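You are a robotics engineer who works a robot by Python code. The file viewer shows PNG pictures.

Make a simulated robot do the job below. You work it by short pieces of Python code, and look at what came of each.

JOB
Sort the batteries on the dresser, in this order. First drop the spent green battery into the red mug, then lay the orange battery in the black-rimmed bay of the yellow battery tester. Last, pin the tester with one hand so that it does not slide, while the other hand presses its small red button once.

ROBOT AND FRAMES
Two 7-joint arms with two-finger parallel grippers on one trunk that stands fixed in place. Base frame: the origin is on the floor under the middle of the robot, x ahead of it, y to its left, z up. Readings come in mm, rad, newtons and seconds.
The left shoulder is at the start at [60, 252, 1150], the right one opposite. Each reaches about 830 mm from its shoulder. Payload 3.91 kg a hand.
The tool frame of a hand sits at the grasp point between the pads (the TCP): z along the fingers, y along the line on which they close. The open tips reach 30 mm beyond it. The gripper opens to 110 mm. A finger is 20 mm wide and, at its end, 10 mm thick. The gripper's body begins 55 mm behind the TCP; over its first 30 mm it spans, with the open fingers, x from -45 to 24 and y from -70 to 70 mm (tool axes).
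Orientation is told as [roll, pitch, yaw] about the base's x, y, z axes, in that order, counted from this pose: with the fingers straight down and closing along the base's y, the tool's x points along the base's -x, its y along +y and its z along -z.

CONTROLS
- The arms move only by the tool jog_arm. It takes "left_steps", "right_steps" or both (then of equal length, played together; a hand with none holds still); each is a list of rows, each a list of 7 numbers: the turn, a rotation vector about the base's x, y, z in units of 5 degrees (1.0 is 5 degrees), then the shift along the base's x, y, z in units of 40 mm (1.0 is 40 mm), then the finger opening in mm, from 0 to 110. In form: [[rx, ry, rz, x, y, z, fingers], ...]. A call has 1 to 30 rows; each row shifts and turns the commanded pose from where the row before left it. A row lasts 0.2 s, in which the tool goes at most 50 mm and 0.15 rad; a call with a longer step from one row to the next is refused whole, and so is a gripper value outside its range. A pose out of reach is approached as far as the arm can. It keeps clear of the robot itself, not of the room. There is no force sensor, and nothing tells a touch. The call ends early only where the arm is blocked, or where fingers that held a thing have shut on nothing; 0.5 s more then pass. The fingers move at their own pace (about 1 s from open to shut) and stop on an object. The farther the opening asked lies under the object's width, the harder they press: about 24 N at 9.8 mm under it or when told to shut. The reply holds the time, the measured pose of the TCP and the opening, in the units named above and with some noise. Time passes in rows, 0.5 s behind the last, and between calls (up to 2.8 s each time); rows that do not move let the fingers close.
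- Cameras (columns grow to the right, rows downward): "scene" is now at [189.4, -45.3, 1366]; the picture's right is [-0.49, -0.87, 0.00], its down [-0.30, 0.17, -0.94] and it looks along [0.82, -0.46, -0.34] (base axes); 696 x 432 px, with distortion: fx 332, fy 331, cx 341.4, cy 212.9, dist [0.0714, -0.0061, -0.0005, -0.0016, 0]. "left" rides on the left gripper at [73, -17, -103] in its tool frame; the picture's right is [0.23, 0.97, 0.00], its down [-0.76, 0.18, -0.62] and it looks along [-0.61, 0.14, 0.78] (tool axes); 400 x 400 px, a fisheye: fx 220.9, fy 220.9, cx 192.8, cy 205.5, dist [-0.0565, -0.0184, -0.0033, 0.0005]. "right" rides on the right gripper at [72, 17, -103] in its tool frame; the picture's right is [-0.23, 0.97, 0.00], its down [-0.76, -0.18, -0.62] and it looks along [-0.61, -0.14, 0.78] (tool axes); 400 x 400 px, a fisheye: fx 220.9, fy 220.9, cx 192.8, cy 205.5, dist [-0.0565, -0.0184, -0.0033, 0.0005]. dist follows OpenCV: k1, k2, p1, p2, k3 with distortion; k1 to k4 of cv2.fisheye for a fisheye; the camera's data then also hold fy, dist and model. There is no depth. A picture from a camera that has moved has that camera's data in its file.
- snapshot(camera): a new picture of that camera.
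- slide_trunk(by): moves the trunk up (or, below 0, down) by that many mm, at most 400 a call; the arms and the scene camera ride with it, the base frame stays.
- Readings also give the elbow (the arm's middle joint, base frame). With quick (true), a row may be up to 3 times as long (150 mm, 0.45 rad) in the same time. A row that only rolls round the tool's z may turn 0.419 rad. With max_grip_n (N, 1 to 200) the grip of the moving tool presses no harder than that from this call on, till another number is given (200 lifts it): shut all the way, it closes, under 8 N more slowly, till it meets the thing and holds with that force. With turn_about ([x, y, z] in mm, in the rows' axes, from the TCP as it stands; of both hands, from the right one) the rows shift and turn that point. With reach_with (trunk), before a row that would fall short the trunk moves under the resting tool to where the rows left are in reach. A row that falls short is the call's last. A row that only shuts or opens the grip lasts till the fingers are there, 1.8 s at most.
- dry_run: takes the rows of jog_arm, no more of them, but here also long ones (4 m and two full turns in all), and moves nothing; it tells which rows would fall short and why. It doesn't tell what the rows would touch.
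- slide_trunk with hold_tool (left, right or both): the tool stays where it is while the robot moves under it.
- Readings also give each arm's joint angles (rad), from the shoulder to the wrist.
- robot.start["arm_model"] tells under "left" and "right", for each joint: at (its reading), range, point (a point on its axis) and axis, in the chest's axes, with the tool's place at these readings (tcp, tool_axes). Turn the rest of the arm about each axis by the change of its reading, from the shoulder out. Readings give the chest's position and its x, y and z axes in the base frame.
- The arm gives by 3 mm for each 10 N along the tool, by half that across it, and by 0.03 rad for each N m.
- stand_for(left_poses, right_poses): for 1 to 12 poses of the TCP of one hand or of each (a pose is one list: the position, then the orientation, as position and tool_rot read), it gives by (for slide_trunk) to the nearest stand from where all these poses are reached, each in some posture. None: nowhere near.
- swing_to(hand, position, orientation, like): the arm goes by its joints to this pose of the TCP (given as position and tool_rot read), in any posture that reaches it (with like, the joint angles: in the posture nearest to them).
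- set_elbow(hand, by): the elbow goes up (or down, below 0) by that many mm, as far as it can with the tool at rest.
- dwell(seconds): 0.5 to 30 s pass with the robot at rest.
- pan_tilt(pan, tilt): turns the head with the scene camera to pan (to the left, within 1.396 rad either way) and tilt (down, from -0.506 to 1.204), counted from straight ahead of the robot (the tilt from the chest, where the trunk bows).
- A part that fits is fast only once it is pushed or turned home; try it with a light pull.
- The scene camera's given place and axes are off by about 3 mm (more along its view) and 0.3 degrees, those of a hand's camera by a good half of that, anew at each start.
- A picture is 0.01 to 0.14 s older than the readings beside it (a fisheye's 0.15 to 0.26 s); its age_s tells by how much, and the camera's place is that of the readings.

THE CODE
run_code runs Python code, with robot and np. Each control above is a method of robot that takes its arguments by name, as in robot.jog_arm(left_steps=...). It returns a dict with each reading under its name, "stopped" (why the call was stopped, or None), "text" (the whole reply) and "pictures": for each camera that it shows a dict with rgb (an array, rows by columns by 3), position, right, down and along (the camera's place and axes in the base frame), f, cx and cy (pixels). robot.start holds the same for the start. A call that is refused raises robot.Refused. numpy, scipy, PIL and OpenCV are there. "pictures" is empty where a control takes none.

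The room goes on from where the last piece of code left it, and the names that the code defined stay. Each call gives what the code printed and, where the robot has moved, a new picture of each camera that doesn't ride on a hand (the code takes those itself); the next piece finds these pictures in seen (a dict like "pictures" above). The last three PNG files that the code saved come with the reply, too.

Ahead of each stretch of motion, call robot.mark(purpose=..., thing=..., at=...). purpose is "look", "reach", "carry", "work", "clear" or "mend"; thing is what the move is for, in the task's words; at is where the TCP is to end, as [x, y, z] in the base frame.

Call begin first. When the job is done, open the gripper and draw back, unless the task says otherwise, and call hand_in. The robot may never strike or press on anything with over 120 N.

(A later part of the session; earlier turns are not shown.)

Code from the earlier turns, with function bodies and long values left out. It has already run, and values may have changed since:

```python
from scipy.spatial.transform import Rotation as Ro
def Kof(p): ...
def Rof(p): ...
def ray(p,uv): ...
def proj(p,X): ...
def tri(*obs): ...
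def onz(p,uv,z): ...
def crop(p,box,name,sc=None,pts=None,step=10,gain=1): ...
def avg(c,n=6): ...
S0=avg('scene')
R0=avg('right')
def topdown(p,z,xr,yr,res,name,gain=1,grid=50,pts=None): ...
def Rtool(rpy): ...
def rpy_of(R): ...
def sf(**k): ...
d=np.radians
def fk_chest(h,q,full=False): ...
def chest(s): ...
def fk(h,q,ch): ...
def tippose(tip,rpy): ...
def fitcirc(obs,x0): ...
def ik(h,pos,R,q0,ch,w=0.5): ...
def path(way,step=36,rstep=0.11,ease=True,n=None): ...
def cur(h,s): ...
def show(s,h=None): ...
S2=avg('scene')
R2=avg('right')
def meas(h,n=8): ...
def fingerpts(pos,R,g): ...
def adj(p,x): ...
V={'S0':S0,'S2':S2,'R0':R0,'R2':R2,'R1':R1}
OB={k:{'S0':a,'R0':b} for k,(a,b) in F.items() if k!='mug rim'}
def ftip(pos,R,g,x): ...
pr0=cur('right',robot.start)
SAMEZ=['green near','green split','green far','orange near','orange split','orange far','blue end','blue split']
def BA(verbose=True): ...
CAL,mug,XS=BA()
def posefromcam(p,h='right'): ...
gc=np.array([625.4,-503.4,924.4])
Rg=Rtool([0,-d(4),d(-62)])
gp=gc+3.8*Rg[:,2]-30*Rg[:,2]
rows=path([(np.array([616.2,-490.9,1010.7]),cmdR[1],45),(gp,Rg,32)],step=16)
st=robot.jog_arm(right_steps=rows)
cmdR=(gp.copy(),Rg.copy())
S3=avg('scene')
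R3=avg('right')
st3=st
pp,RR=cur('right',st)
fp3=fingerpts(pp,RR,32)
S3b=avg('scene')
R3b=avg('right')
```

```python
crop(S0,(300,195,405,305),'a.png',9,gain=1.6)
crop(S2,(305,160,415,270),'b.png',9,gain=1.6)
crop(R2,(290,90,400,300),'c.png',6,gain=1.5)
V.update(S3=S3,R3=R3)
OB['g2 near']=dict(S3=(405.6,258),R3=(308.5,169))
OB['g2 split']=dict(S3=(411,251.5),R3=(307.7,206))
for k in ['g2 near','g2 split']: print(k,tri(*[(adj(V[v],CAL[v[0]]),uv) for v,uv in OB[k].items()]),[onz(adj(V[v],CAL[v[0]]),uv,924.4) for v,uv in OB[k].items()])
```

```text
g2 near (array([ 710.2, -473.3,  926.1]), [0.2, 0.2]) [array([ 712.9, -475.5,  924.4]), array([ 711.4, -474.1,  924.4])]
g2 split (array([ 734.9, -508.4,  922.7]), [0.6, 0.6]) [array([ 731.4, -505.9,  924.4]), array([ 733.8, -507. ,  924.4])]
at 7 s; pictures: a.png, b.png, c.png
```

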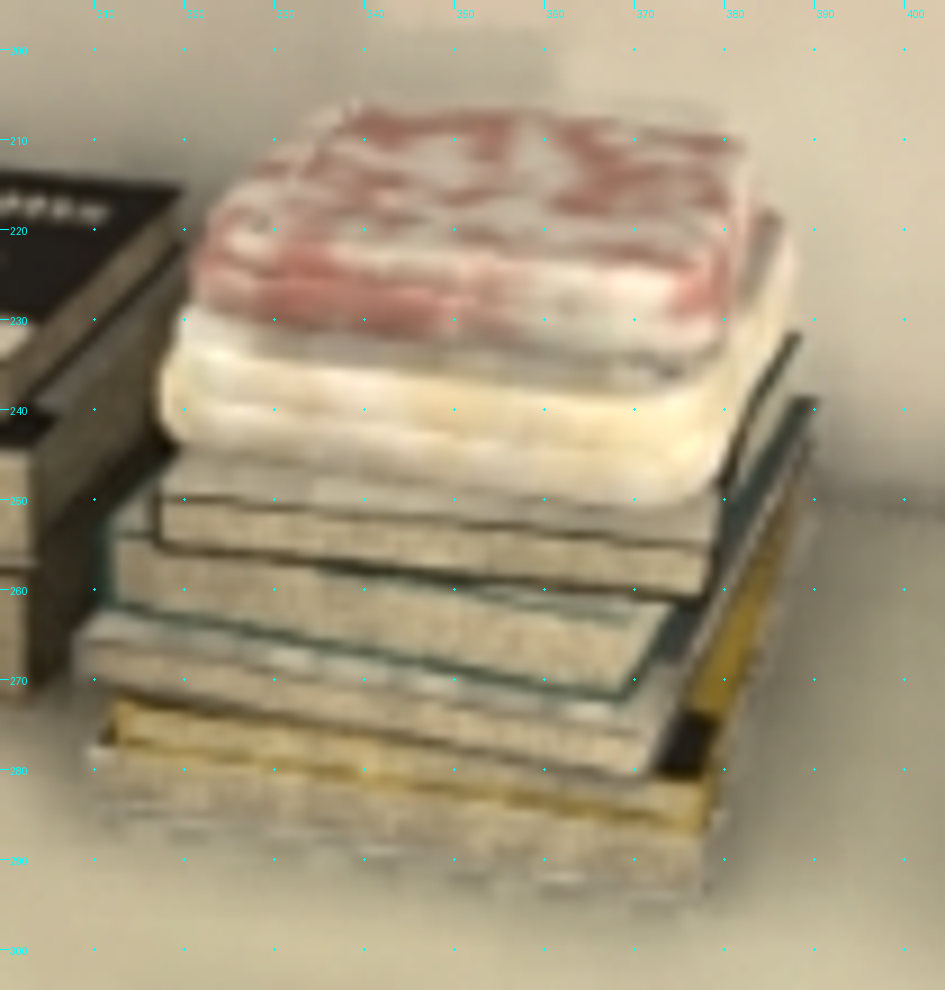

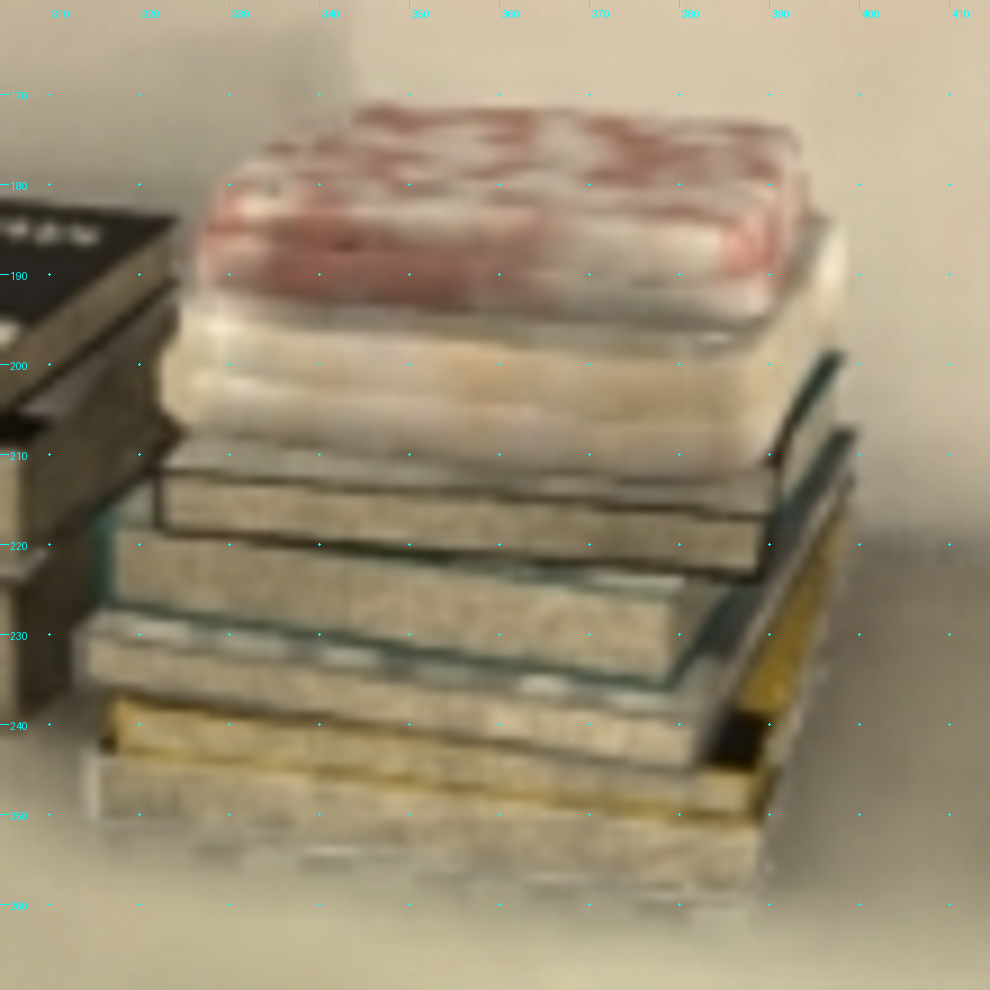

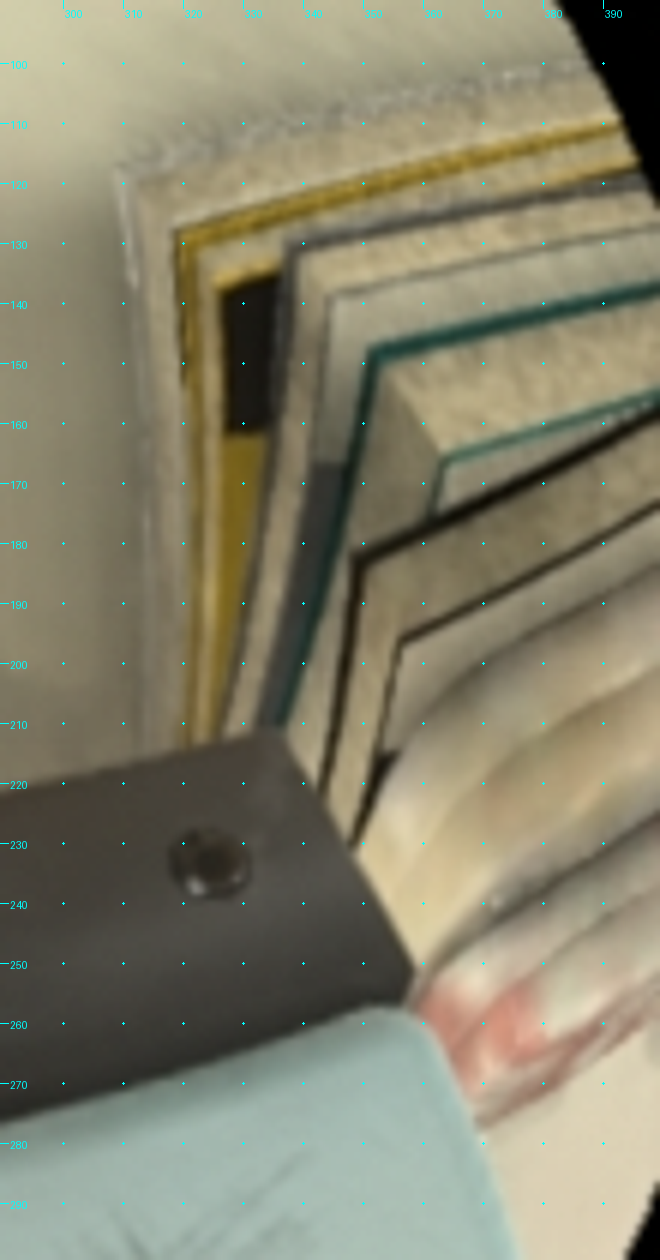

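```python
OB['bk yel']=dict(S0=(377.5,287),S2=(388.8,251),R2=(319,128),R3=(353,154.5))
OB['bk teal']=dict(S0=(369,272),S2=(379,236),R2=(351.5,148),R3=(386,177))
OB['bk blk lo']=dict(S0=(378,261.5),S2=(389,223.6),R2=(349,182.5))
OB['bk blk hi']=dict(S0=(378.5,255.3),S2=(389.7,217),R2=(356,196.5))
OB['bk bot']=dict(S0=(377.5,295),S2=(388.3,260),R2=(309.3,117),R3=(340.5,142))
SAMEZ+=['g2 near','g2 split']
# camera-in-tool from all readings
def cam_in_tool(pairs,h):
    Ts=[];Rs=[]
    for s,p in pairs:
        pos,R=cur(h,s);Ts.append(R.T@(p['position']-pos));Rs.append(R.T@Rof(p))
        pf,Rf,_=fk(h,s[h+'_joint angles'],chest(s));print(Ts[-1].round(1),(Rf.T@(p['position']-pf)).round(1))
    return np.mean(Ts,0),Ro.from_matrix(Rs).mean().as_matrix()
st2=dict(st3);st2.update({'right_position':[616.8,-491.5,1011.0],'right_tool_rot':[0.002,-0.259,-1.011],'right_joint angles':[-0.218,2.421,0.552,1.171,-1.126,1.33,-1.977]})
PR=[(robot.start,R0),(st2,R2),(st3,R3)]
CT=cam_in_tool(PR,'right');print(CT)
def tcp_from(p,ct=None):
    ct=ct or CT;R=Rof(p)@ct[1].T;return p['position']-R@ct[0],R
CT=(np.array([72,17,-103.]),CT[1])
fp=fingerpts(*tcp_from(R2),45);fp3=fingerpts(*tcp_from(R3),32)
KN=[('S2',(fp[0]+fp[4])/2,(447.9,251.4)),('S2',(fp[1]+fp[5])/2,(448,251.6)),('S3',(fp3[0]+fp3[4])/2,(443.3,277)),('R2',(fp[0]+fp[4])/2,(189.4,158)),('R3',(fp3[0]+fp3[4])/2,(188.7,158))]
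CAL,mug,XS=BA()
for v,X,uv in KN: print(v,proj(adj(V[v],CAL[v[0]]),X)[0]-uv)
print(tcp_from(R2)[0],tcp_from(R3)[0])
```

```text
[  72.3   17.1 -101.9] [  72.4   16.4 -102. ]
[  73.9   16.  -102. ] [  73.1   16.2 -102.1]
[  71.8   18.4 -102.2] [  72.5   18.3 -102.4]
(array([  72.6707847 ,   17.19921428, -102.03664062]), array([[-0.22618471, -0.76172815, -0.60713318],
       [ 0.97408283, -0.1757456 , -0.14239424],
       [ 0.00176471, -0.62360541,  0.78173728]]))
button [ 657.2 -256.   947. ] {'S0': (0.1, 0.3), 'R0': (0.1, 0.4), 'S2': (0.0, -0.1)}
disp [ 653.4 -291.4  942.1] {'S0': (-0.0, -0.2), 'R0': (0.0, -0.1), 'S2': (0.0, 0.1)}
bay c [ 647.2 -329.8  945.9] {'S0': (-0.1, -0.0), 'R0': (0.2, 0.3), 'S2': (0.2, 0.2)}
bay near L [ 620.1 -314.1  944.5] {'S0': (-0.4, 0.2), 'R0': (0.0, 0.3), 'S2': (0.4, -0.0)}
bay near R [ 618.8 -339.2  942.8] {'S0': (0.2, 0.0), 'R0': (0.2, 0.7), 'S2': (-0.0, 0.2)}
bay far L [ 679.  -321.1  946.9] {'S0': (-0.0, 0.3), 'R0': (-0.1, 0.1), 'S2': (-0.0, -0.2)}
bay far R [ 677.4 -347.1  945.4] {'S0': (0.6, 0.3), 'R0': (0.1, 0.2), 'S2': (-0.4, -0.1)}
green near [ 612.7 -480.7  923.2] {'S0': (0.0, -0.0), 'R0': (-0.3, 0.1), 'R2': (-0.0, -0.1), 'S2': (-0.0, -0.2)}
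orange near [ 378.9 -545.7  923.3] {'S0': (0.4, 0.5), 'R0': (-0.2, 0.9), 'S2': (-0.1, 0.2), 'R1': (0.3, 0.9)}
orange split [ 413.2 -554.7  923.4] {'S0': (-0.1, 1.1), 'R0': (0.3, -0.9), 'S2': (-0.2, 0.1), 'R2': (0.4, 1.1)}
orange far [ 425.2 -558.7  923.2] {'S0': (-0.0, 0.7), 'R0': (0.3, -0.7), 'S2': (-0.3, -0.3), 'R2': (-0.1, 0.7)}
blue end [ 359.7 -601.9  923.3] {'S0': (-0.2, 0.2), 'R0': (-0.4, 0.3), 'S2': (0.1, 0.1), 'R1': (0.2, 0.1)}
blue split [ 333.4 -628.5  923.2] {'S0': (-1.0, 0.1), 'R0': (-0.9, -0.3), 'S2': (0.2, -0.3), 'R1': (0.0, -0.5)}
green split [ 629.9 -513.2  923.1] {'S0': (0.2, -0.4), 'R0': (0.3, -0.2), 'R2': (0.0, -0.1), 'S2': (0.2, -0.4)}
green far [ 636.1 -524.7  923.1] {'R2': (0.1, -0.4), 'S2': (0.4, -0.4), 'S0': (0.3, -0.5)}
g2 near [ 710.8 -473.4  923.3] {'S3': (-0.1, 0.3), 'R3': (0.0, 0.1)}
g2 split [ 733.2 -506.5  923.2] {'S3': (-0.3, -0.7), 'R3': (-0.2, -0.1)}
bk yel [ 728.8 -441.9  939.5] {'S0': (0.2, -0.2), 'S2': (0.0, 0.2), 'R2': (0.3, -0.2), 'R3': (-0.1, 0.1)}
bk teal [ 754.3 -433.2  965.3] {'S0': (-0.2, 1.0), 'S2': (0.0, 0.6), 'R2': (-0.7, 0.2), 'R3': (4.4, 0.1)}
bk blk lo [ 748.5 -453.9  993.1] {'S0': (-0.0, -0.1), 'S2': (0.1, 0.3), 'R2': (0.1, 0.0)}
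bk blk hi [ 748.  -454.1 1008.7] {'S0': (-0.0, 0.2), 'S2': (0.0, 0.1), 'R2': (0.1, 0.1)}
bk bot [ 730.4 -442.8  918. ] {'S0': (-0.2, -0.6), 'S2': (-0.0, -0.1), 'R2': (0.6, 0.1), 'R3': (-1.6, -0.1)}
cam [(array([-0.2,  1.3,  0.2]), array([-0.03, -0.05, -0.18])), (array([-1. , -1.4, -0.2]), array([-0.19,  0.5 ,  0.12])), (array([-0.,  0.,  0.]), array([-0., -0., -0.]))] mug [ 501.9 -582.6 1010.9   36.5]
S2 [0.12915426 0.23674575]
S2 [0.02915426 0.03674575]
S3 [-0.93030969 -0.11976089]
R2 [-0.53946913 -0.33175224]
R3 [ 0.16053087 -0.33175224]
[ 615.09049177 -490.86632404 1009.7577241 ] [ 627.43651337 -500.17610988  948.93909895]
at 7 s; pictures: none, as the robot has not moved
```

```python
S2a=adj(S2,CAL['S'])
print('top book',onz(S2a,(397.7,199),1008.7),onz(S2a,(321.8,211.6),1008.7),'yel',onz(S2a,(316,243),939.5),onz(S2a,(398.5,218),939.5), 'bk3',onz(S2a,(381.5,244.6),950),onz(S2a,(399,213),950))
def box(c,hd,L,W,z0,z1):
    a=np.array([np.cos(d(hd)),np.sin(d(hd))]);b=np.array([-a[1],a[0]]);c=np.array(c,float)
    def f(X):
        u=(X[:,:2]-c)@a;v=(X[:,:2]-c)@b
        q=np.c_[np.maximum(-u,u-L),np.maximum(-v,v-W),np.maximum(z0-X[:,2],X[:,2]-z1)]
        return np.linalg.norm(np.maximum(q,0),axis=1)+np.minimum(q.max(1),0)
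    return f
OBS={'stack lo':box((728,-442),-44,230,165,916,966),'stack hi':box((748,-454),-42,200,135,966,1085),'tester':box((603,-345),-7,88,115,916,948),'table':lambda X:X[:,2]-916.7,
 'mug':lambda X:np.hypot(np.maximum(np.hypot(X[:,0]-502,X[:,1]+583)-40,0),np.maximum(X[:,2]-1012,0))}
def grid(xr,yr,zr,s=5): return np.array(np.meshgrid(*[np.linspace(a,b,max(2,int((b-a)/s)+1)) for a,b in (xr,yr,zr)])).reshape(3,-1).T
def parts(g,h='right'):
    cy=17 if h=='right' else -17
    return {'fing':np.vstack([grid((-10,10),(g/2,g/2+10),(8,30),3),grid((-10,10),(-g/2-10,-g/2),(8,30),3),grid((-11,11),(g/2,g/2+16),(-55,8)),grid((-11,11),(-g/2-16,-g/2),(-55,8))]),
     'body':grid((-45,26),(-70,70),(-125,-55)),'wrist':grid((-50,55),(-55,55),(-240,-125),10),'cam':grid((58,100),(cy-18,cy+20),(-135,-90))}
def clear(pos,R,g,h='right',obs=None):
    out={}
    for pn,X in parts(g,h).items():
        W=X@R.T+pos
        for on,f in (obs or OBS).items():
            m=f(W).min()
            if m<35: out[pn+'/'+on]=round(float(m),1)
    return out
g2=np.array([724.8,-494.2,923.5])
def gpose(c,t,roll,yaw,g,low=1.8):
    R=(Ro.from_euler('z',d(yaw))*Ro.from_euler('x',d(roll))*Ro.from_euler('y',-d(t))).as_matrix()@np.diag([-1.,1,-1])
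    # contact point on pad: toward lower corner
    best=None
    zmin=(parts(g)['fing']@R.T)[:,2].min()
    z=916.7+low-zmin
    cand=grid((-10,10),(0,0.001),(0,30),0.25);hh=(cand@R.T)[:,2]+z-c[2];m=np.abs(hh)<0.15
    if not m.any(): return None
    cp=cand[m].mean(0);pos=c-R@cp;pos[2]=z
    return pos,R,cp,np.linalg.norm(np.ptp(cand[m],axis=0))
for t in [35,40,45]:
  for roll in [0,6]:
    for yaw in [-56,-48,-42]:
        r=gpose(g2-3*np.array([.559,-.829,0]),t,roll,yaw,32)
        q,e=ik('right',r[0],r[1],st['right_joint angles'],chest(st))
        print(t,roll,yaw,r[2].round(1),round(r[3],1),clear(r[0],r[1],32),q[3].round(2),round(e,1))
```

```text
top book [ 840.6 -547.8 1008.7] [ 847.6 -342.8 1008.7] yel [ 840.2 -323.5  939.5] [ 876.6 -583.9  939.5] bk3 [ 745.2 -434.   950. ] [ 884.6 -591.1  950. ]
35 0 -56 [ 5.7  0.  26.9] 10.8 {'fing/stack lo': 0.3, 'fing/stack hi': 9.7, 'fing/table': 1.8, 'body/stack lo': 20.3, 'body/stack hi': -18.4, 'wrist/stack hi': 20.3, 'cam/tester': 17.2} 0.95 0.0
35 0 -48 [ 5.7  0.  26.9] 10.8 {'fing/stack lo': 4.9, 'fing/stack hi': 11.8, 'fing/table': 1.8, 'body/stack lo': 26.4, 'body/stack hi': -8.6, 'wrist/stack hi': 28.8, 'cam/tester': 19.1} 1.03 0.0
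35 0 -42 [ 5.7  0.  26.9] 10.8 {'fing/stack lo': 7.1, 'fing/stack hi': 12.9, 'fing/table': 1.8, 'body/stack lo': 30.1, 'body/stack hi': -1.3, 'wrist/stack hi': 34.8, 'cam/tester': 24.8} 1.08 0.0
35 6 -56 [ 7.9  0.  28.7] 5.1 {'fing/stack lo': 5.6, 'fing/stack hi': 13.9, 'fing/table': 1.8, 'body/stack lo': 28.4, 'body/stack hi': -14.0, 'wrist/stack hi': 23.7, 'cam/tester': 23.5} 1.04 0.0
35 6 -48 [ 7.9  0.  28.7] 5.1 {'fing/stack lo': 8.0, 'fing/stack hi': 16.0, 'fing/table': 1.8, 'body/stack lo': 33.0, 'body/stack hi': -8.3, 'wrist/stack hi': 30.0, 'cam/tester': 26.7} 1.1 0.0
35 6 -42 [ 7.9  0.  28.7] 5.1 {'fing/stack lo': 9.4, 'fing/stack hi': 16.9, 'fing/table': 1.8, 'body/stack hi': -2.1, 'wrist/stack hi': 34.7, 'cam/tester': 32.4} 1.13 0.0
40 0 -56 [ 6.1  0.  26.7] 10.3 {'fing/stack lo': 0.4, 'fing/stack hi': 9.8, 'fing/table': 1.8, 'body/stack lo': 19.1, 'body/stack hi': -10.7, 'wrist/stack hi': 32.9, 'cam/tester': 4.6} 1.04 0.0
40 0 -48 [ 6.1  0.  26.7] 10.3 {'fing/stack lo': 5.0, 'fing/stack hi': 11.8, 'fing/table': 1.8, 'body/stack lo': 26.0, 'body/stack hi': -0.8, 'cam/tester': 8.1} 1.13 0.0
40 0 -42 [ 6.1  0.  26.7] 10.3 {'fing/stack lo': 7.1, 'fing/stack hi': 13.8, 'fing/table': 1.8, 'body/stack lo': 30.1, 'body/stack hi': 6.6, 'cam/tester': 16.8} 1.17 0.0
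40 6 -56 [ 8.1  0.  28.6] 4.8 {'fing/stack lo': 4.5, 'fing/stack hi': 14.2, 'fing/table': 1.8, 'body/stack lo': 27.0, 'body/stack hi': -8.5, 'cam/tester': 10.6} 1.13 0.0
40 6 -48 [ 8.1  0.  28.6] 4.8 {'fing/stack lo': 7.8, 'fing/stack hi': 16.0, 'fing/table': 1.8, 'body/stack lo': 32.5, 'body/stack hi': -0.0, 'cam/tester': 14.5} 1.19 0.0
40 6 -42 [ 8.1  0.  28.6] 4.8 {'fing/stack lo': 9.3, 'fing/stack hi': 16.9, 'fing/table': 1.8, 'body/stack hi': 6.3, 'cam/tester': 22.4} 1.22 0.0
45 0 -56 [ 6.4  0.  26.4] 10.3 {'fing/stack lo': -0.1, 'fing/stack hi': 9.9, 'fing/table': 1.8, 'body/stack lo': 18.3, 'body/stack hi': -3.1, 'cam/tester': -5.4, 'cam/table': 23.0} 1.12 0.0
45 0 -48 [ 6.4  0.  26.4] 10.3 {'fing/stack lo': 5.0, 'fing/stack hi': 12.6, 'fing/table': 1.8, 'body/stack lo': 26.0, 'body/stack hi': 7.0, 'cam/tester': 1.0, 'cam/table': 23.0} 1.21 0.0
45 0 -42 [ 6.4  0.  26.4] 10.3 {'fing/stack lo': 7.2, 'fing/stack hi': 14.9, 'fing/table': 1.8, 'body/stack lo': 30.5, 'body/stack hi': 14.5, 'cam/tester': 9.4, 'cam/table': 23.0} 1.26 0.0
45 6 -56 [ 8.4  0.  28.4] 4.6 {'fing/stack lo': 3.7, 'fing/stack hi': 14.1, 'fing/table': 1.8, 'body/stack lo': 26.0, 'body/stack hi': -0.6, 'cam/tester': -1.8, 'cam/table': 25.5} 1.2 0.0
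45 6 -48 [ 8.4  0.  28.4] 4.6 {'fing/stack lo': 7.6, 'fing/stack hi': 16.0, 'fing/table': 1.8, 'body/stack lo': 32.4, 'body/stack hi': 8.1, 'cam/tester': 5.5, 'cam/table': 25.5} 1.27 0.0
45 6 -42 [ 8.4  0.  28.4] 4.6 {'fing/stack lo': 9.2, 'fing/stack hi': 17.1, 'fing/table': 1.8, 'body/stack hi': 14.5, 'cam/tester': 14.8, 'cam/table': 25.5} 1.3 0.0
at 7 s; pictures: none, as the robot has not moved
```

```python
OBS['stack lo']=box((728,-442),-44,230,165,916,950);OBS['stack mid']=box((743,-434),-48.5,220,160,950,993);OBS['stack hi']=box((748,-454),-44,200,150,993,1085)
def play(rows,pos,R):
    out=[];pos=np.array(pos,float)
    for r in rows:
        R=Ro.from_rotvec(d(5)*np.array(r[:3])).as_matrix()@R;pos=pos+40*np.array(r[3:6]);out.append((pos,R,r[6]))
    return out
def pathclear(rows,pos,R,h='right',obs=None):
    m={}
    for p_,R_,g_ in play(rows,pos,R):
        for k,v in clear(p_,R_,g_,h,obs).items(): m[k]=min(m.get(k,99),v)
    return m
gp,Rg,cp,_=gpose(g2-3*np.array([.559,-.829,0]),43,0,-42,30);print(gp,cp,clear(gp,Rg,30))
back=np.array([-.68,.73,0])
pre=gp+back*16+[0,0,26]
p0=np.array([626.2,-500.8,949.7])
rows=path([(p0,cmdR[1],32),(p0+[5,3,25],Rtool([0,-d(9),d(-60)]),32),(pre,Rg,32)],step=24,rstep=0.10)
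print(len(rows),pathclear(rows,p0,cmdR[1]),robot.dry_run(right_steps=rows+path([(pre,Rg,32),(gp,Rg,32)],step=12))['text'])
q,e=ik('right',gp,Rg,st['right_joint angles'],chest(st));print(q.round(2),fk('right',q,chest(st))[2].round())
```

```text
[ 713.24685936 -482.82115584  947.26059465] [6.485e+00 5.000e-04 2.644e+01] {'fing/stack lo': 8.2, 'fing/stack hi': 28.5, 'fing/table': 1.8, 'fing/stack mid': 22.3, 'body/stack hi': 11.1, 'body/stack mid': 14.5, 'cam/tester': 12.7, 'cam/table': 28.2}
10 {'fing/table': 11.8, 'body/stack hi': 23.1, 'fing/stack lo': 12.1, 'fing/stack hi': 22.1, 'fing/stack mid': 21.7, 'cam/tester': 23.6} every row is in reach
[-0.4   2.54  0.49  1.23 -1.63  0.84 -1.76] [[  79. -182. 1051.]
 [  79. -252. 1051.]
 [ 147. -309. 1097.]
 [ 327. -429. 1187.]
 [ 428. -432. 1168.]
 [ 617. -396. 1086.]
 [ 645. -421. 1046.]]
at 7 s; pictures: scene
```

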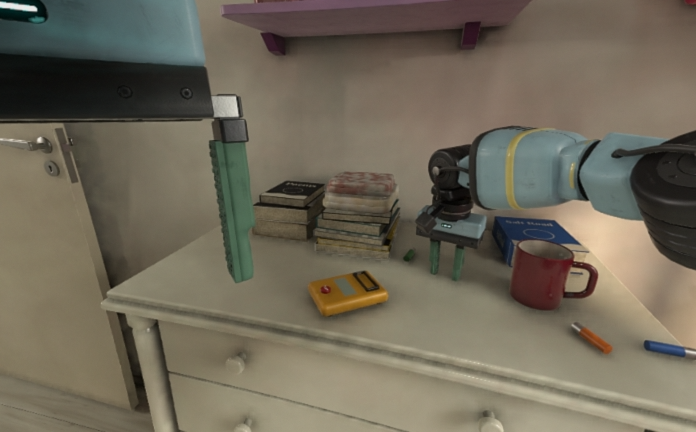

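```python
robot.mark(purpose='mend',thing='spent green battery',at=[float(x) for x in gp])
st=robot.jog_arm(right_steps=rows);show(st,'right');print(pre)
cmdR=(pre.copy(),Rg.copy())
S4=avg('scene');R4=avg('right');st4=st
def est(s,p,h='right'):
    a=np.array(s[h+'_position']);b=tcp_from(p,CT if h=='right' else CTL)[0];c=fk(h,s[h+'_joint angles'],chest(s))[0]
    print('est',a,b.round(1),c.round(1));return (a+b+c)/3
pe=est(st,R4);fp4=fingerpts(pe,Rg,32)
bp=np.vstack([fp4,XS['g2 near'],XS['g2 split'],XS['bk yel'],XS['bk blk hi']])
crop(R4,(80,40,340,300),'a.png',4,gain=1.5,pts=proj(adj(R4,CAL['R']),bp))
crop(S4,(335,175,465,305),'b.png',8,gain=1.8,pts=proj(adj(S4,CAL['S']),bp))
```

```text
stopped None
time_s 9.6
right_position [701.5, -470.1, 971.4]
right_tool_rot [0.0, -0.744, -0.733]
right_finger_gap 31.1
right_joint angles [-0.412, 2.429, 0.723, 1.299, -1.777, 1.03, -1.775]
right_elbow [314.1, -457.3, 1174.7]
chest position [61.7, 0.3, 1062.2]
[ 702.36685936 -471.14115584  973.26059465]
est [ 701.5 -470.1  971.4] [ 701.8 -469.5  972. ] [ 700.8 -469.   973.6]
at 10 s; pictures: scene, a.png, b.png
```

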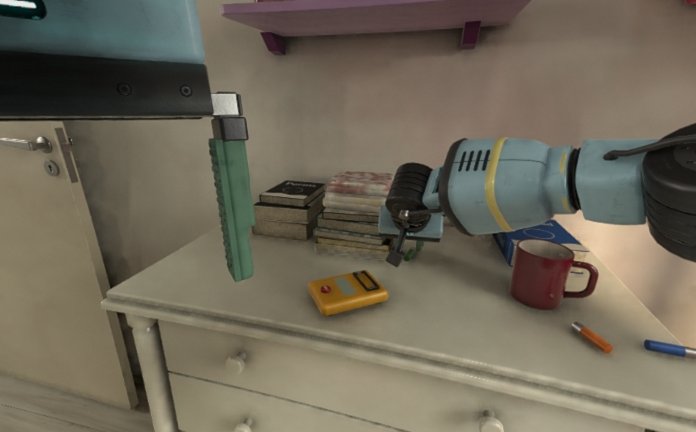

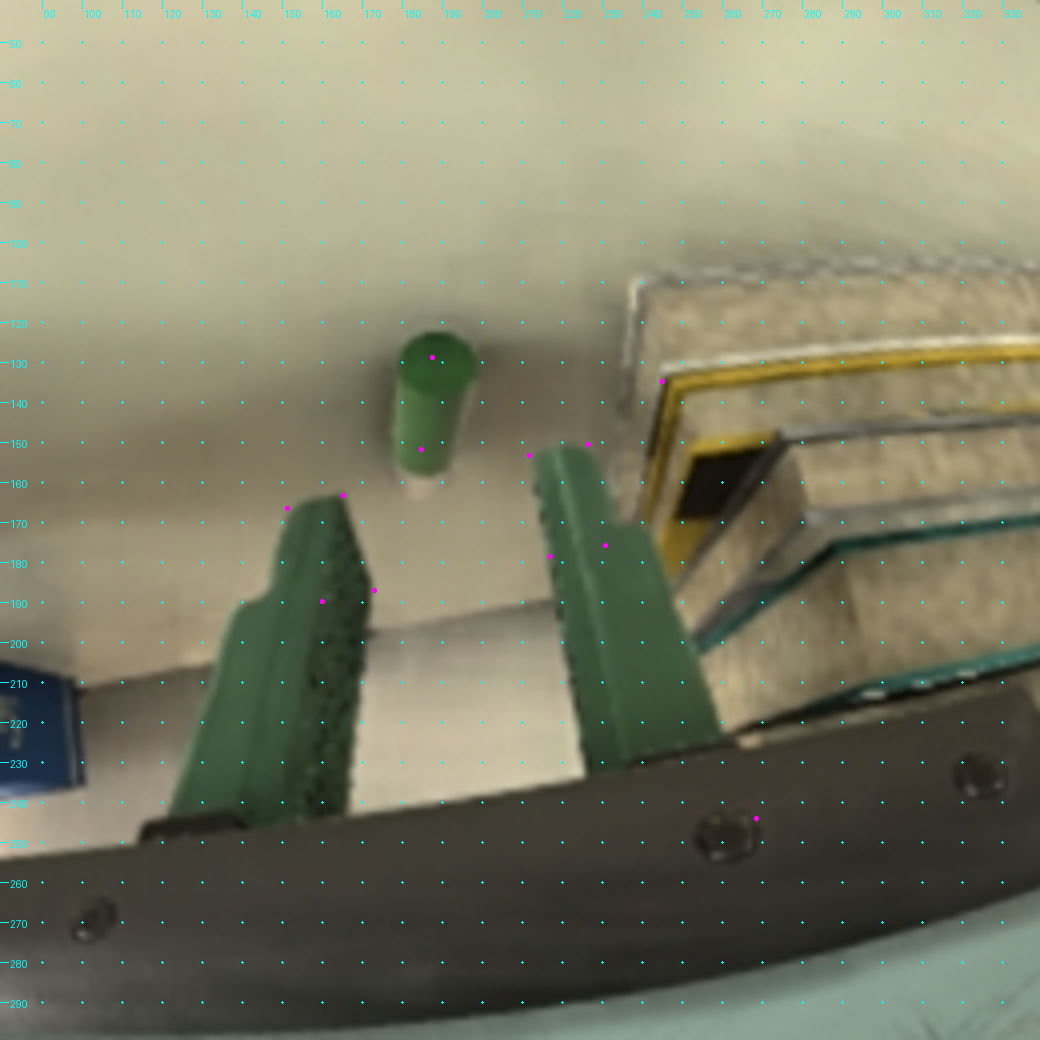

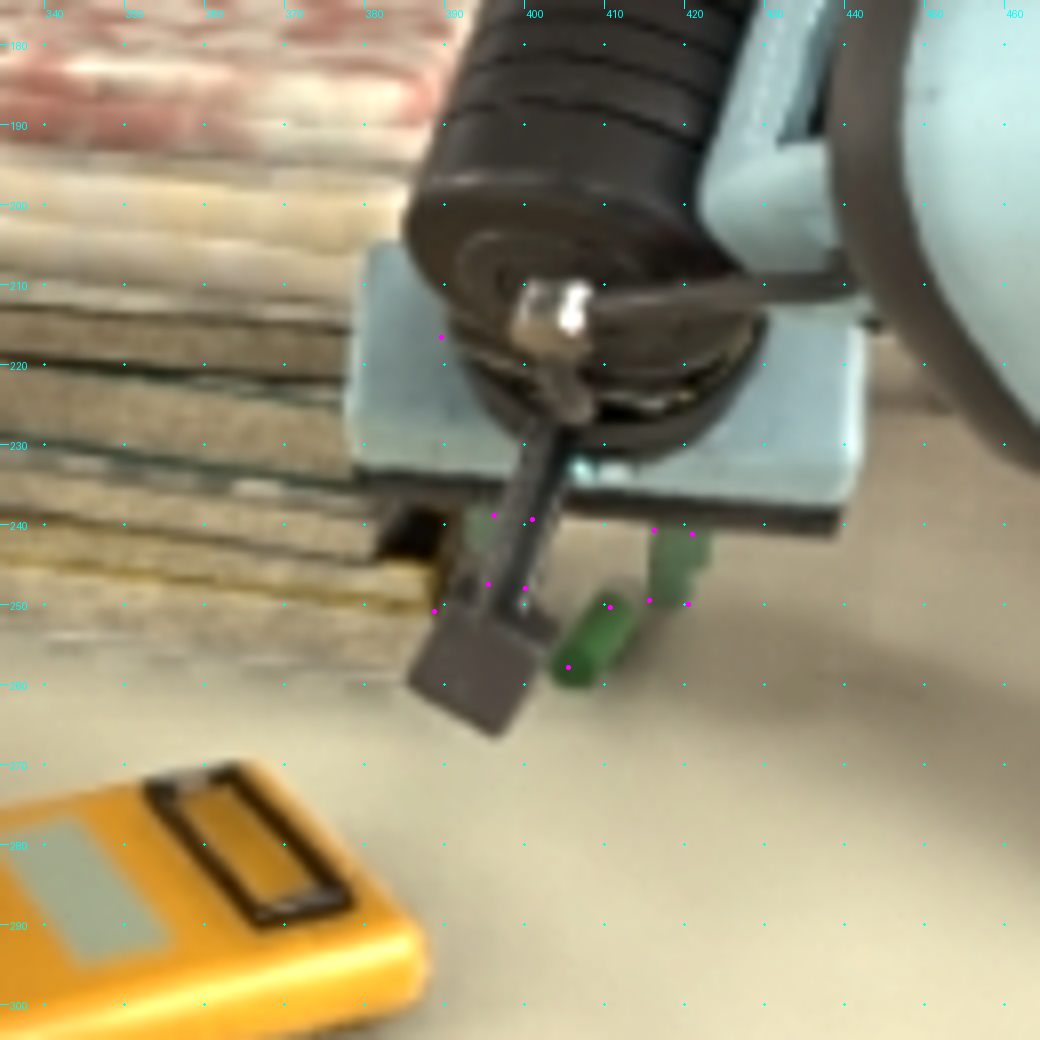

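```python
rows=path([(pe,Rg,32),(gp,Rg,32)],step=10)
robot.mark(purpose='reach',thing='spent green battery',at=[float(x) for x in gp])
st=robot.jog_arm(right_steps=rows);show(st,'right');print(gp)
S5=avg('scene');R5=avg('right');st5=st
pe=est(st,R5);fp5=fingerpts(pe,Rg,32)
bp=np.vstack([fp5,XS['g2 near'],XS['g2 split'],XS['bk yel'],XS['bk blk hi']])
crop(R5,(110,90,290,260),'a.png',6,gain=1.7,pts=proj(adj(R5,CAL['R']),bp))
crop(S5,(335,175,465,305),'b.png',8,gain=1.8,pts=proj(adj(S5,CAL['S']),bp))
```

```text
stopped None
time_s 10.9
right_position [713.6, -484.2, 948.2]
right_tool_rot [-0.001, -0.743, -0.732]
right_finger_gap 31.1
right_joint angles [-0.483, 2.443, 0.716, 1.215, -1.77, 0.967, -1.799]
right_elbow [324.0, -451.3, 1162.7]
chest position [61.7, 0.3, 1062.2]
[ 713.24685936 -482.82115584  947.26059465]
est [ 713.6 -484.2  948.2] [ 714.  -484.1  945.7] [ 713.3 -484.1  948.6]
at 11 s; pictures: scene, a.png, b.png
```

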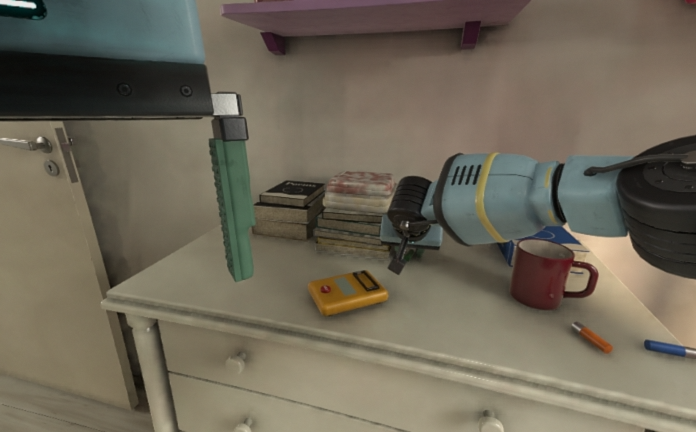

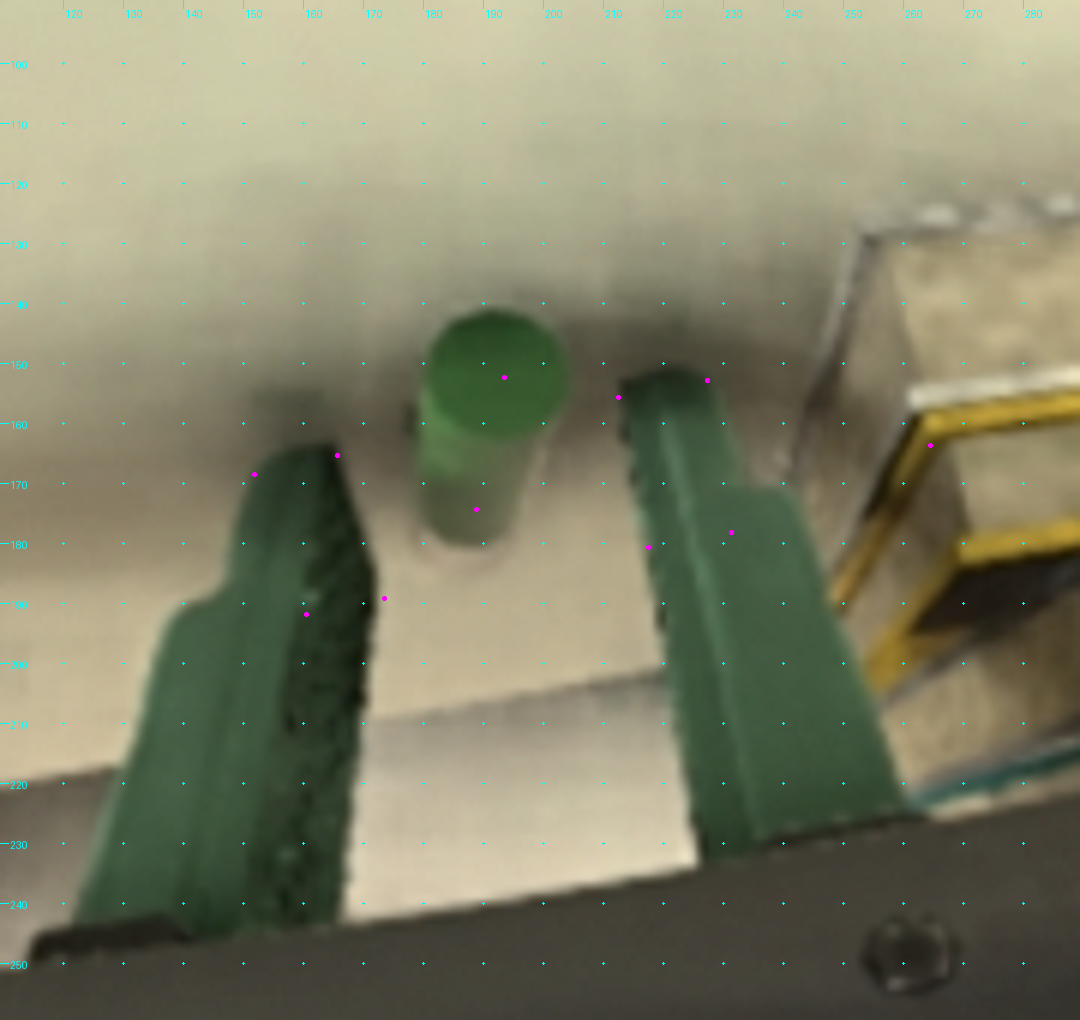

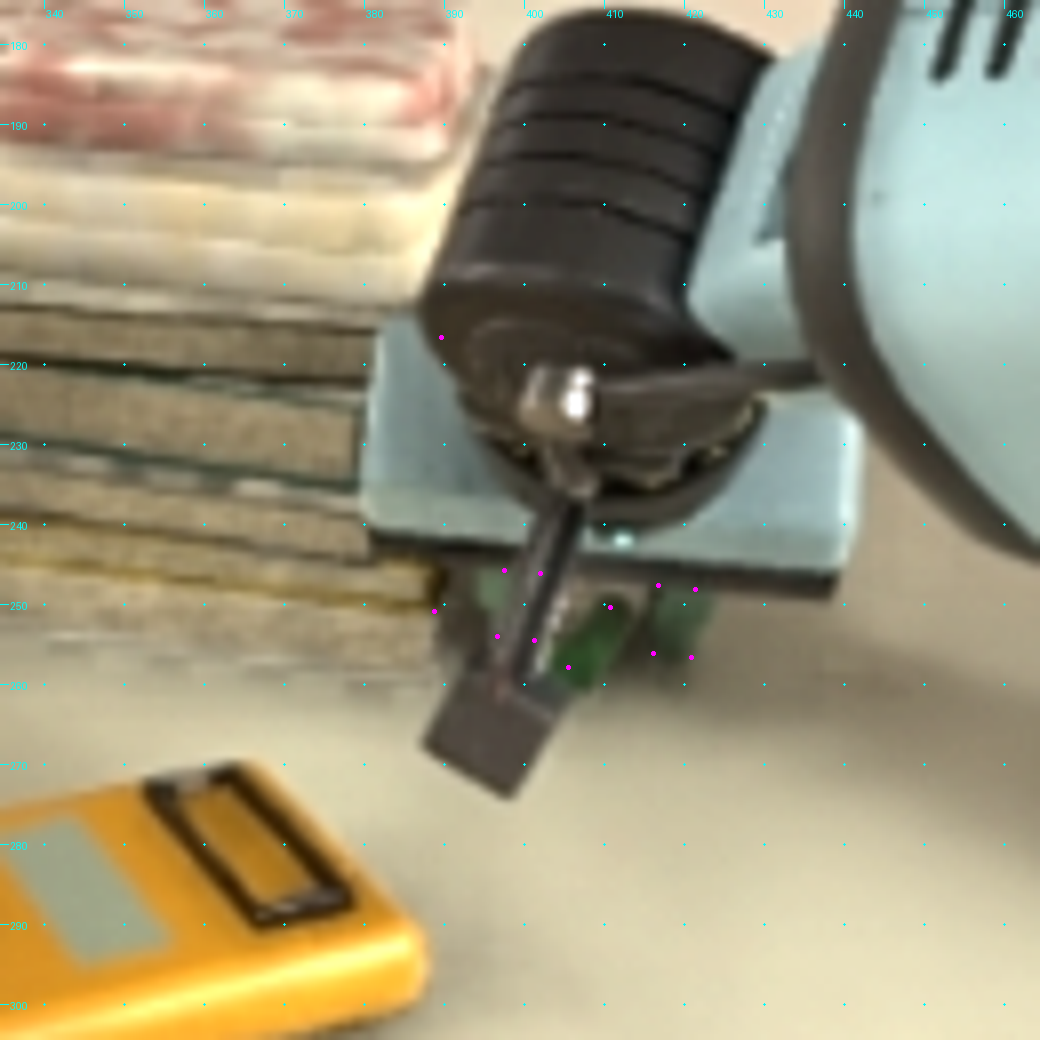

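```python
st=robot.jog_arm(right_steps=[[0,0,0,0,0,0,0]],max_grip_n=14);show(st,'right')
R6=avg('right');st6=st
pe=est(st,R6)
crop(R6,(110,90,290,260),'a.png',6,gain=1.7)
```

```text
stopped None
time_s 12.3
right_position [713.3, -484.7, 948.2]
right_tool_rot [-0.001, -0.743, -0.732]
right_finger_gap 13.1
right_joint angles [-0.482, 2.442, 0.714, 1.218, -1.77, 0.967, -1.799]
right_elbow [324.0, -451.3, 1162.7]
chest position [61.7, 0.3, 1062.2]
est [ 713.3 -484.7  948.2] [ 713.5 -483.4  947.1] [ 712.6 -484.2  947.9]
at 12 s; pictures: scene, a.png
```

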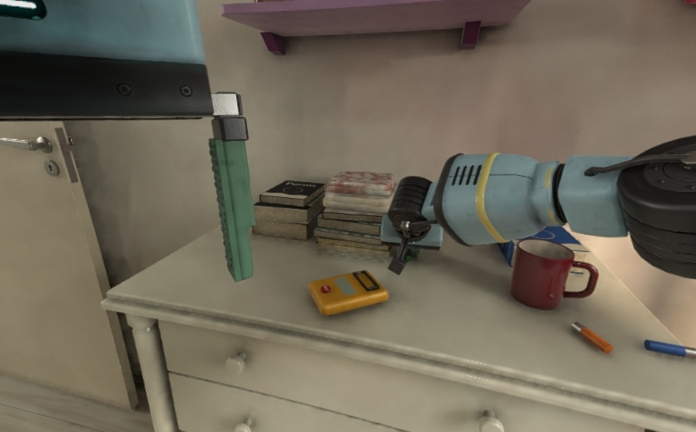

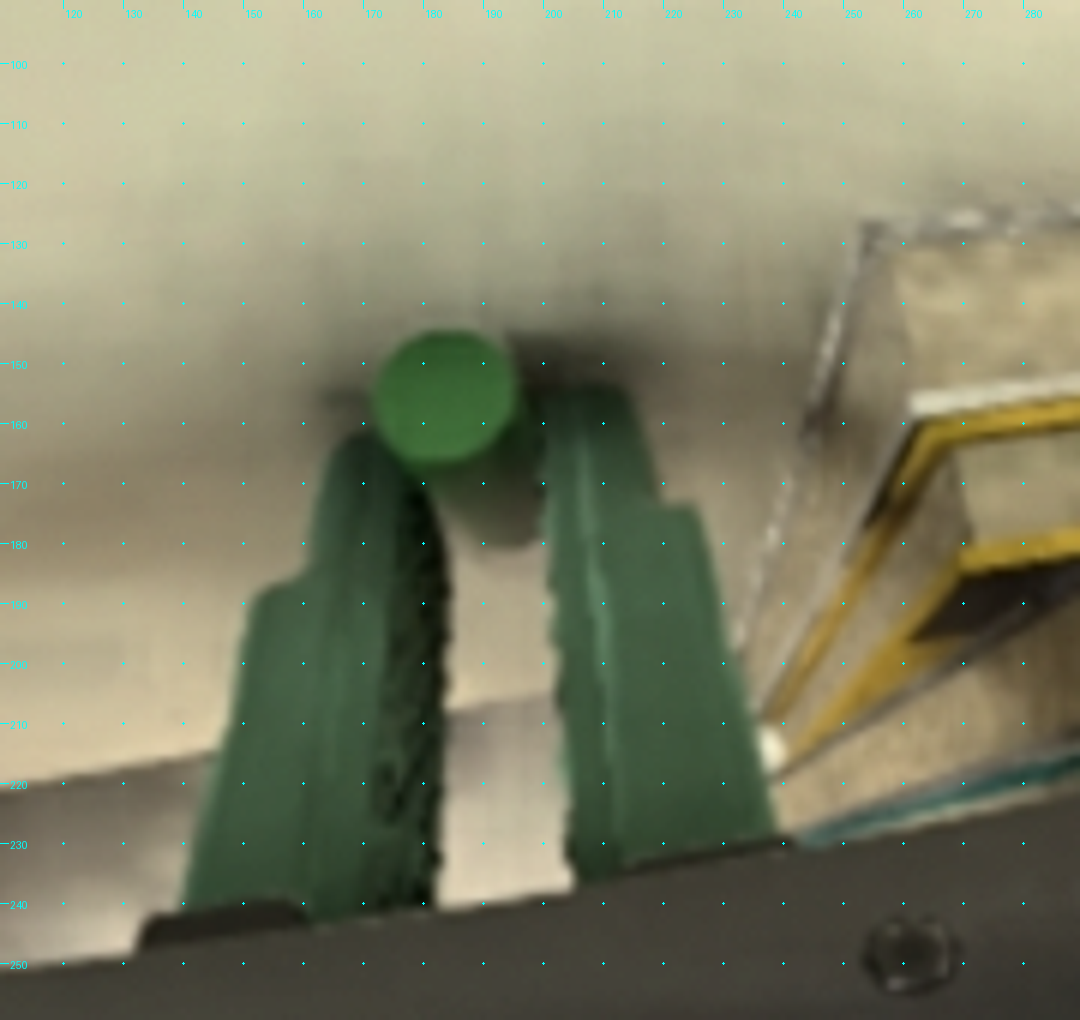

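```python
p0=np.array([713.3,-484.1,947.6])
bt=np.array([4.3,0,28.5]);Rm=Rtool([0,-d(4),d(-30)])
above=np.array([502,-582.8,1056])-Rm@bt
inside=np.array([502,-582.8,968])-Rm@bt
way=[(p0,Rg,0),(p0+[-22,2,40],Rtool([0,-d(41),d(-42)]),0),(np.array([605,-530,1078.]),Rtool([0,-d(21),d(-36)]),0),(above,Rm,0)]
rows=path(way,step=28,rstep=0.09)
print(len(rows),pathclear([r[:6]+[14] for r in rows],p0,Rg))
t=robot.dry_run(right_steps=rows+path([(above,Rm,0),(inside,Rm,0)]))['text'];print(t)
if t.startswith('every row'):
    robot.mark(purpose='carry',thing='spent green battery',at=[float(x) for x in inside])
    st=robot.jog_arm(right_steps=rows);show(st,'right');print(above)
    S7=avg('scene');R7=avg('right');st7=st;pe=est(st,R7)
    a=np.linspace(0,2*np.pi,24,endpoint=False);rim=np.c_[mug[0]+mug[3]*np.cos(a),mug[1]+mug[3]*np.sin(a),np.full(24,mug[2])]
    crop(R7,(0,0,400,400),'a.png',3,step=20,gain=1.2,pts=proj(adj(R7,CAL['R']),rim))
    crop(S7,(480,170,610,320),'b.png',7,gain=1.4,pts=proj(adj(S7,CAL['S']),rim))
```

```text
13 {'fing/stack lo': 19.4, 'fing/stack hi': 32.4, 'fing/table': 10.3, 'fing/stack mid': 33.4, 'body/stack hi': 13.4, 'body/stack mid': 22.3, 'cam/tester': 17.8}
every row is in reach
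stopped None
time_s 15.4
right_position [505.1, -584.3, 1084.2]
right_tool_rot [0.0, -0.065, -0.528]
right_finger_gap 13.1
right_joint angles [-0.054, 2.08, 0.801, 1.126, -1.269, 1.773, -2.684]
right_elbow [202.9, -532.3, 1182.9]
chest position [62.2, -0.2, 1060.6]
[ 503.99312795 -583.95073296 1084.73052827]
est [ 505.1 -584.3 1084.2] [ 505.2 -584.1 1083.8] [ 505.1 -584.9 1083. ]
at 15 s; pictures: scene, a.png, b.png
```

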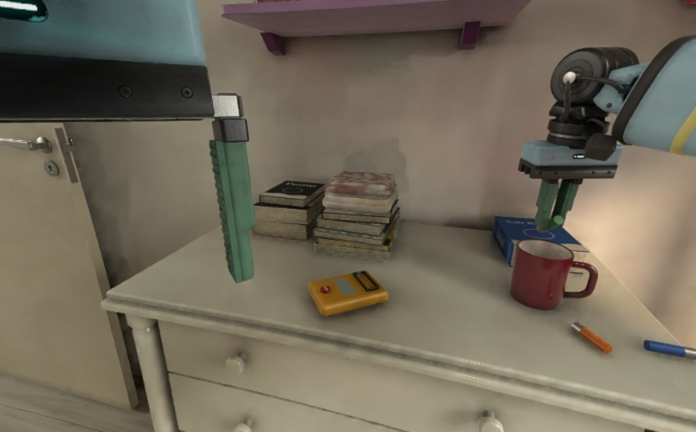

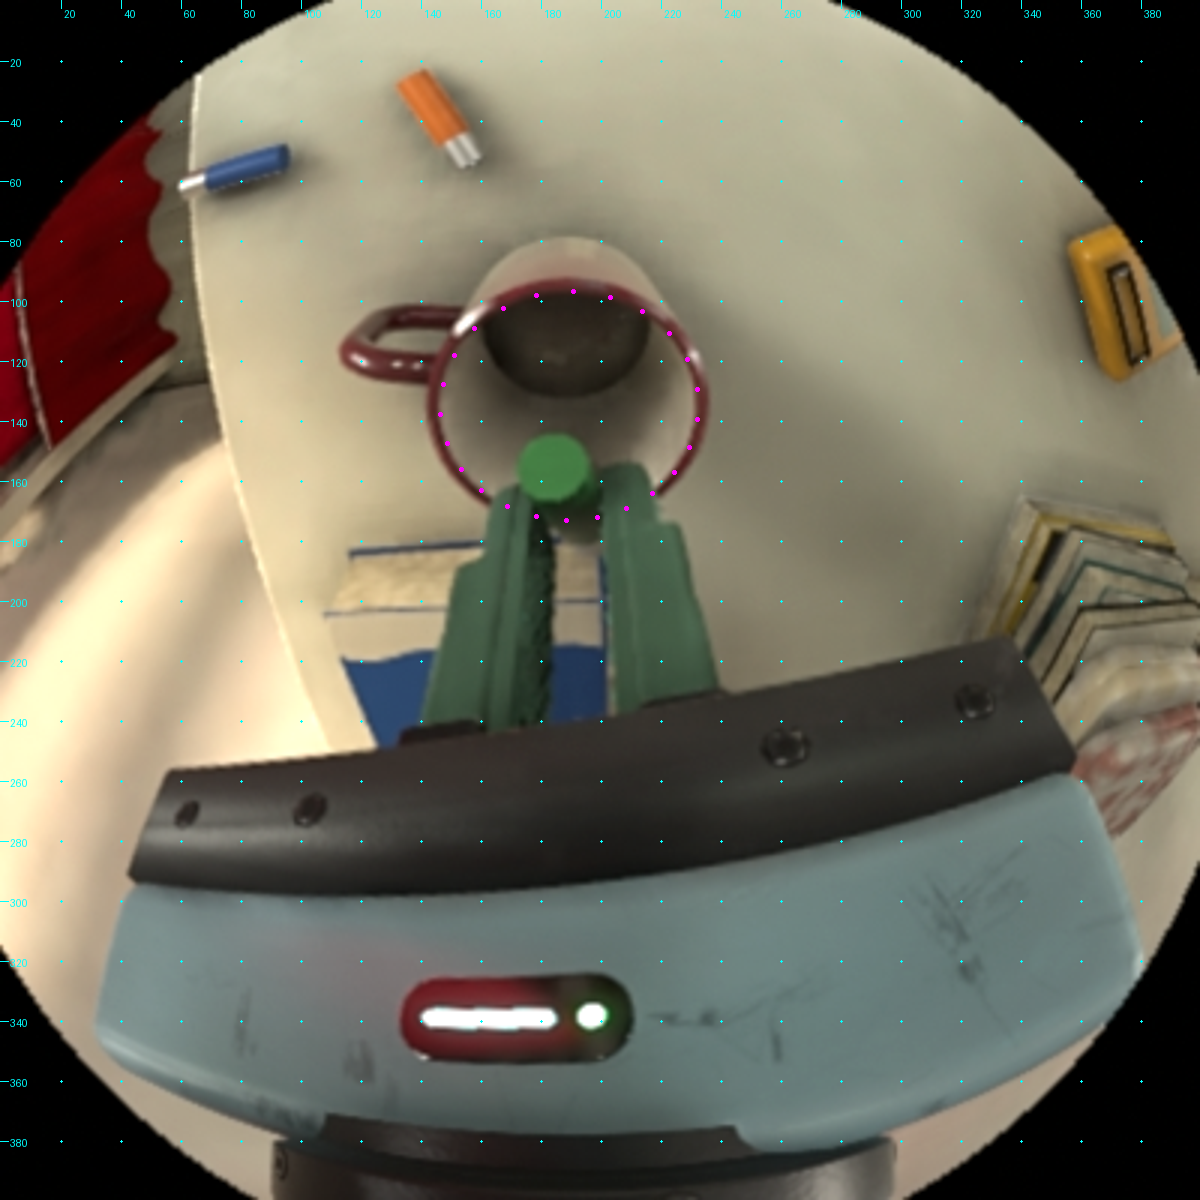

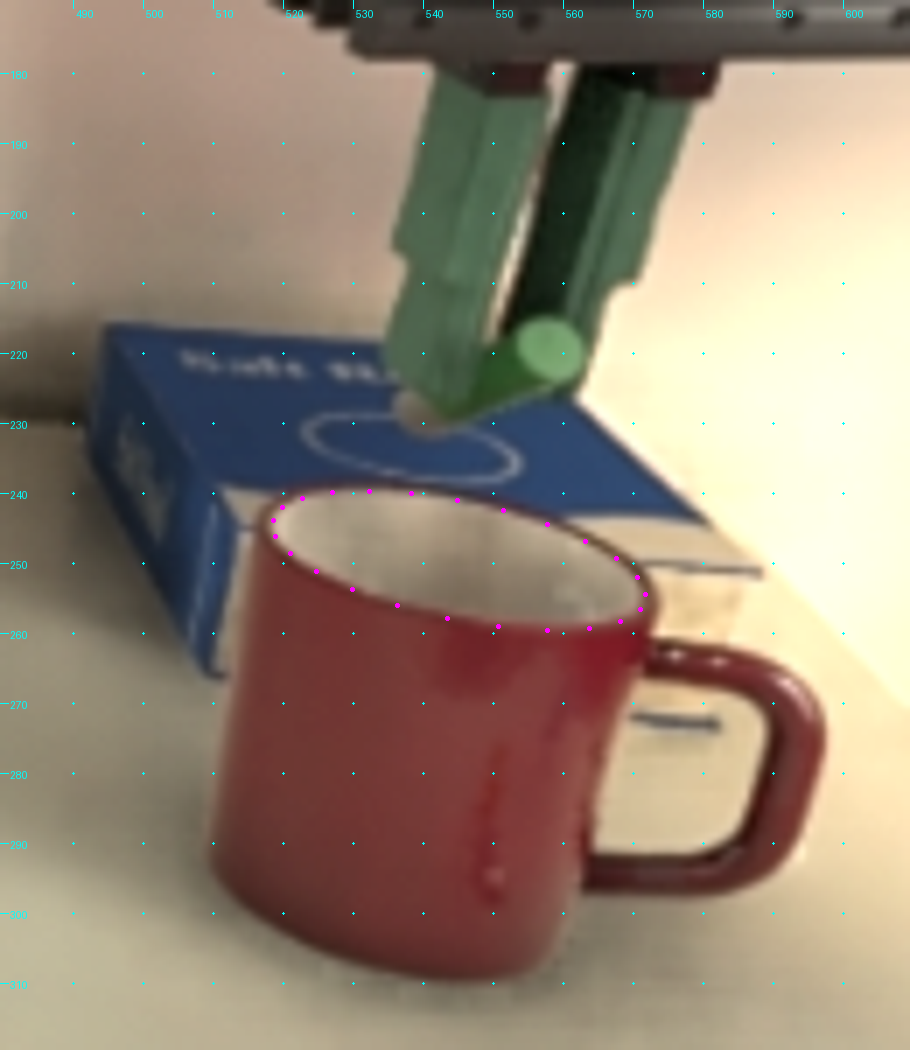

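```python
inside=np.array([502,-582.8,970])-Rm@bt
st=robot.jog_arm(right_steps=path([(pe,Rm,0),(inside,Rm,0)],step=22));show(st,'right')
if st['stopped'] is None:
    robot.mark(purpose='clear',thing='spent green battery',at=[float(x) for x in above])
    up=inside+[0,0,76]
    st=robot.jog_arm(right_steps=[[0,0,0,0,0,0,24],[0,0,0,0,0,0,24]]+path([(inside,Rm,24),(up,Rm,24)],step=26));show(st,'right')
    S8=avg('scene');R8=avg('right');st8=st;pe=est(st,R8)
    crop(R8,(40,0,300,220),'a.png',5,step=10,gain=1.3,pts=proj(adj(R8,CAL['R']),np.vstack([rim]+[XS[k] for k in ['orange near','orange split','orange far']])))
    crop(R7,(50,10,180,80),'b.png',10,gain=1.)
    crop(S8,(490,200,696,370),'c.png',6,gain=1.3,pts=proj(adj(S8,CAL['S']),np.vstack([rim]+[XS[k] for k in ['orange near','orange split','orange far']])))
```

```text
stopped None
time_s 17.0
right_position [502.9, -584.6, 1000.9]
right_tool_rot [0.0, -0.065, -0.526]
right_finger_gap 13.1
right_joint angles [-0.099, 1.965, 0.737, 1.304, -1.314, 1.614, -2.615]
right_elbow [188.6, -550.2, 1149.1]
chest position [62.2, -0.3, 1060.6]
stopped None
time_s 19.0
right_position [502.7, -583.9, 1076.6]
right_tool_rot [0.002, -0.065, -0.526]
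right_finger_gap 24.1
right_joint angles [-0.045, 2.063, 0.794, 1.155, -1.274, 1.766, -2.672]
right_elbow [197.9, -534.9, 1178.7]
chest position [61.5, -0.0, 1060.3]
est [ 502.7 -583.9 1076.6] [ 501.3 -584.3 1077.2] [ 501.7 -584.  1077.1]
at 19 s; pictures: scene, a.png, b.png, c.png
```

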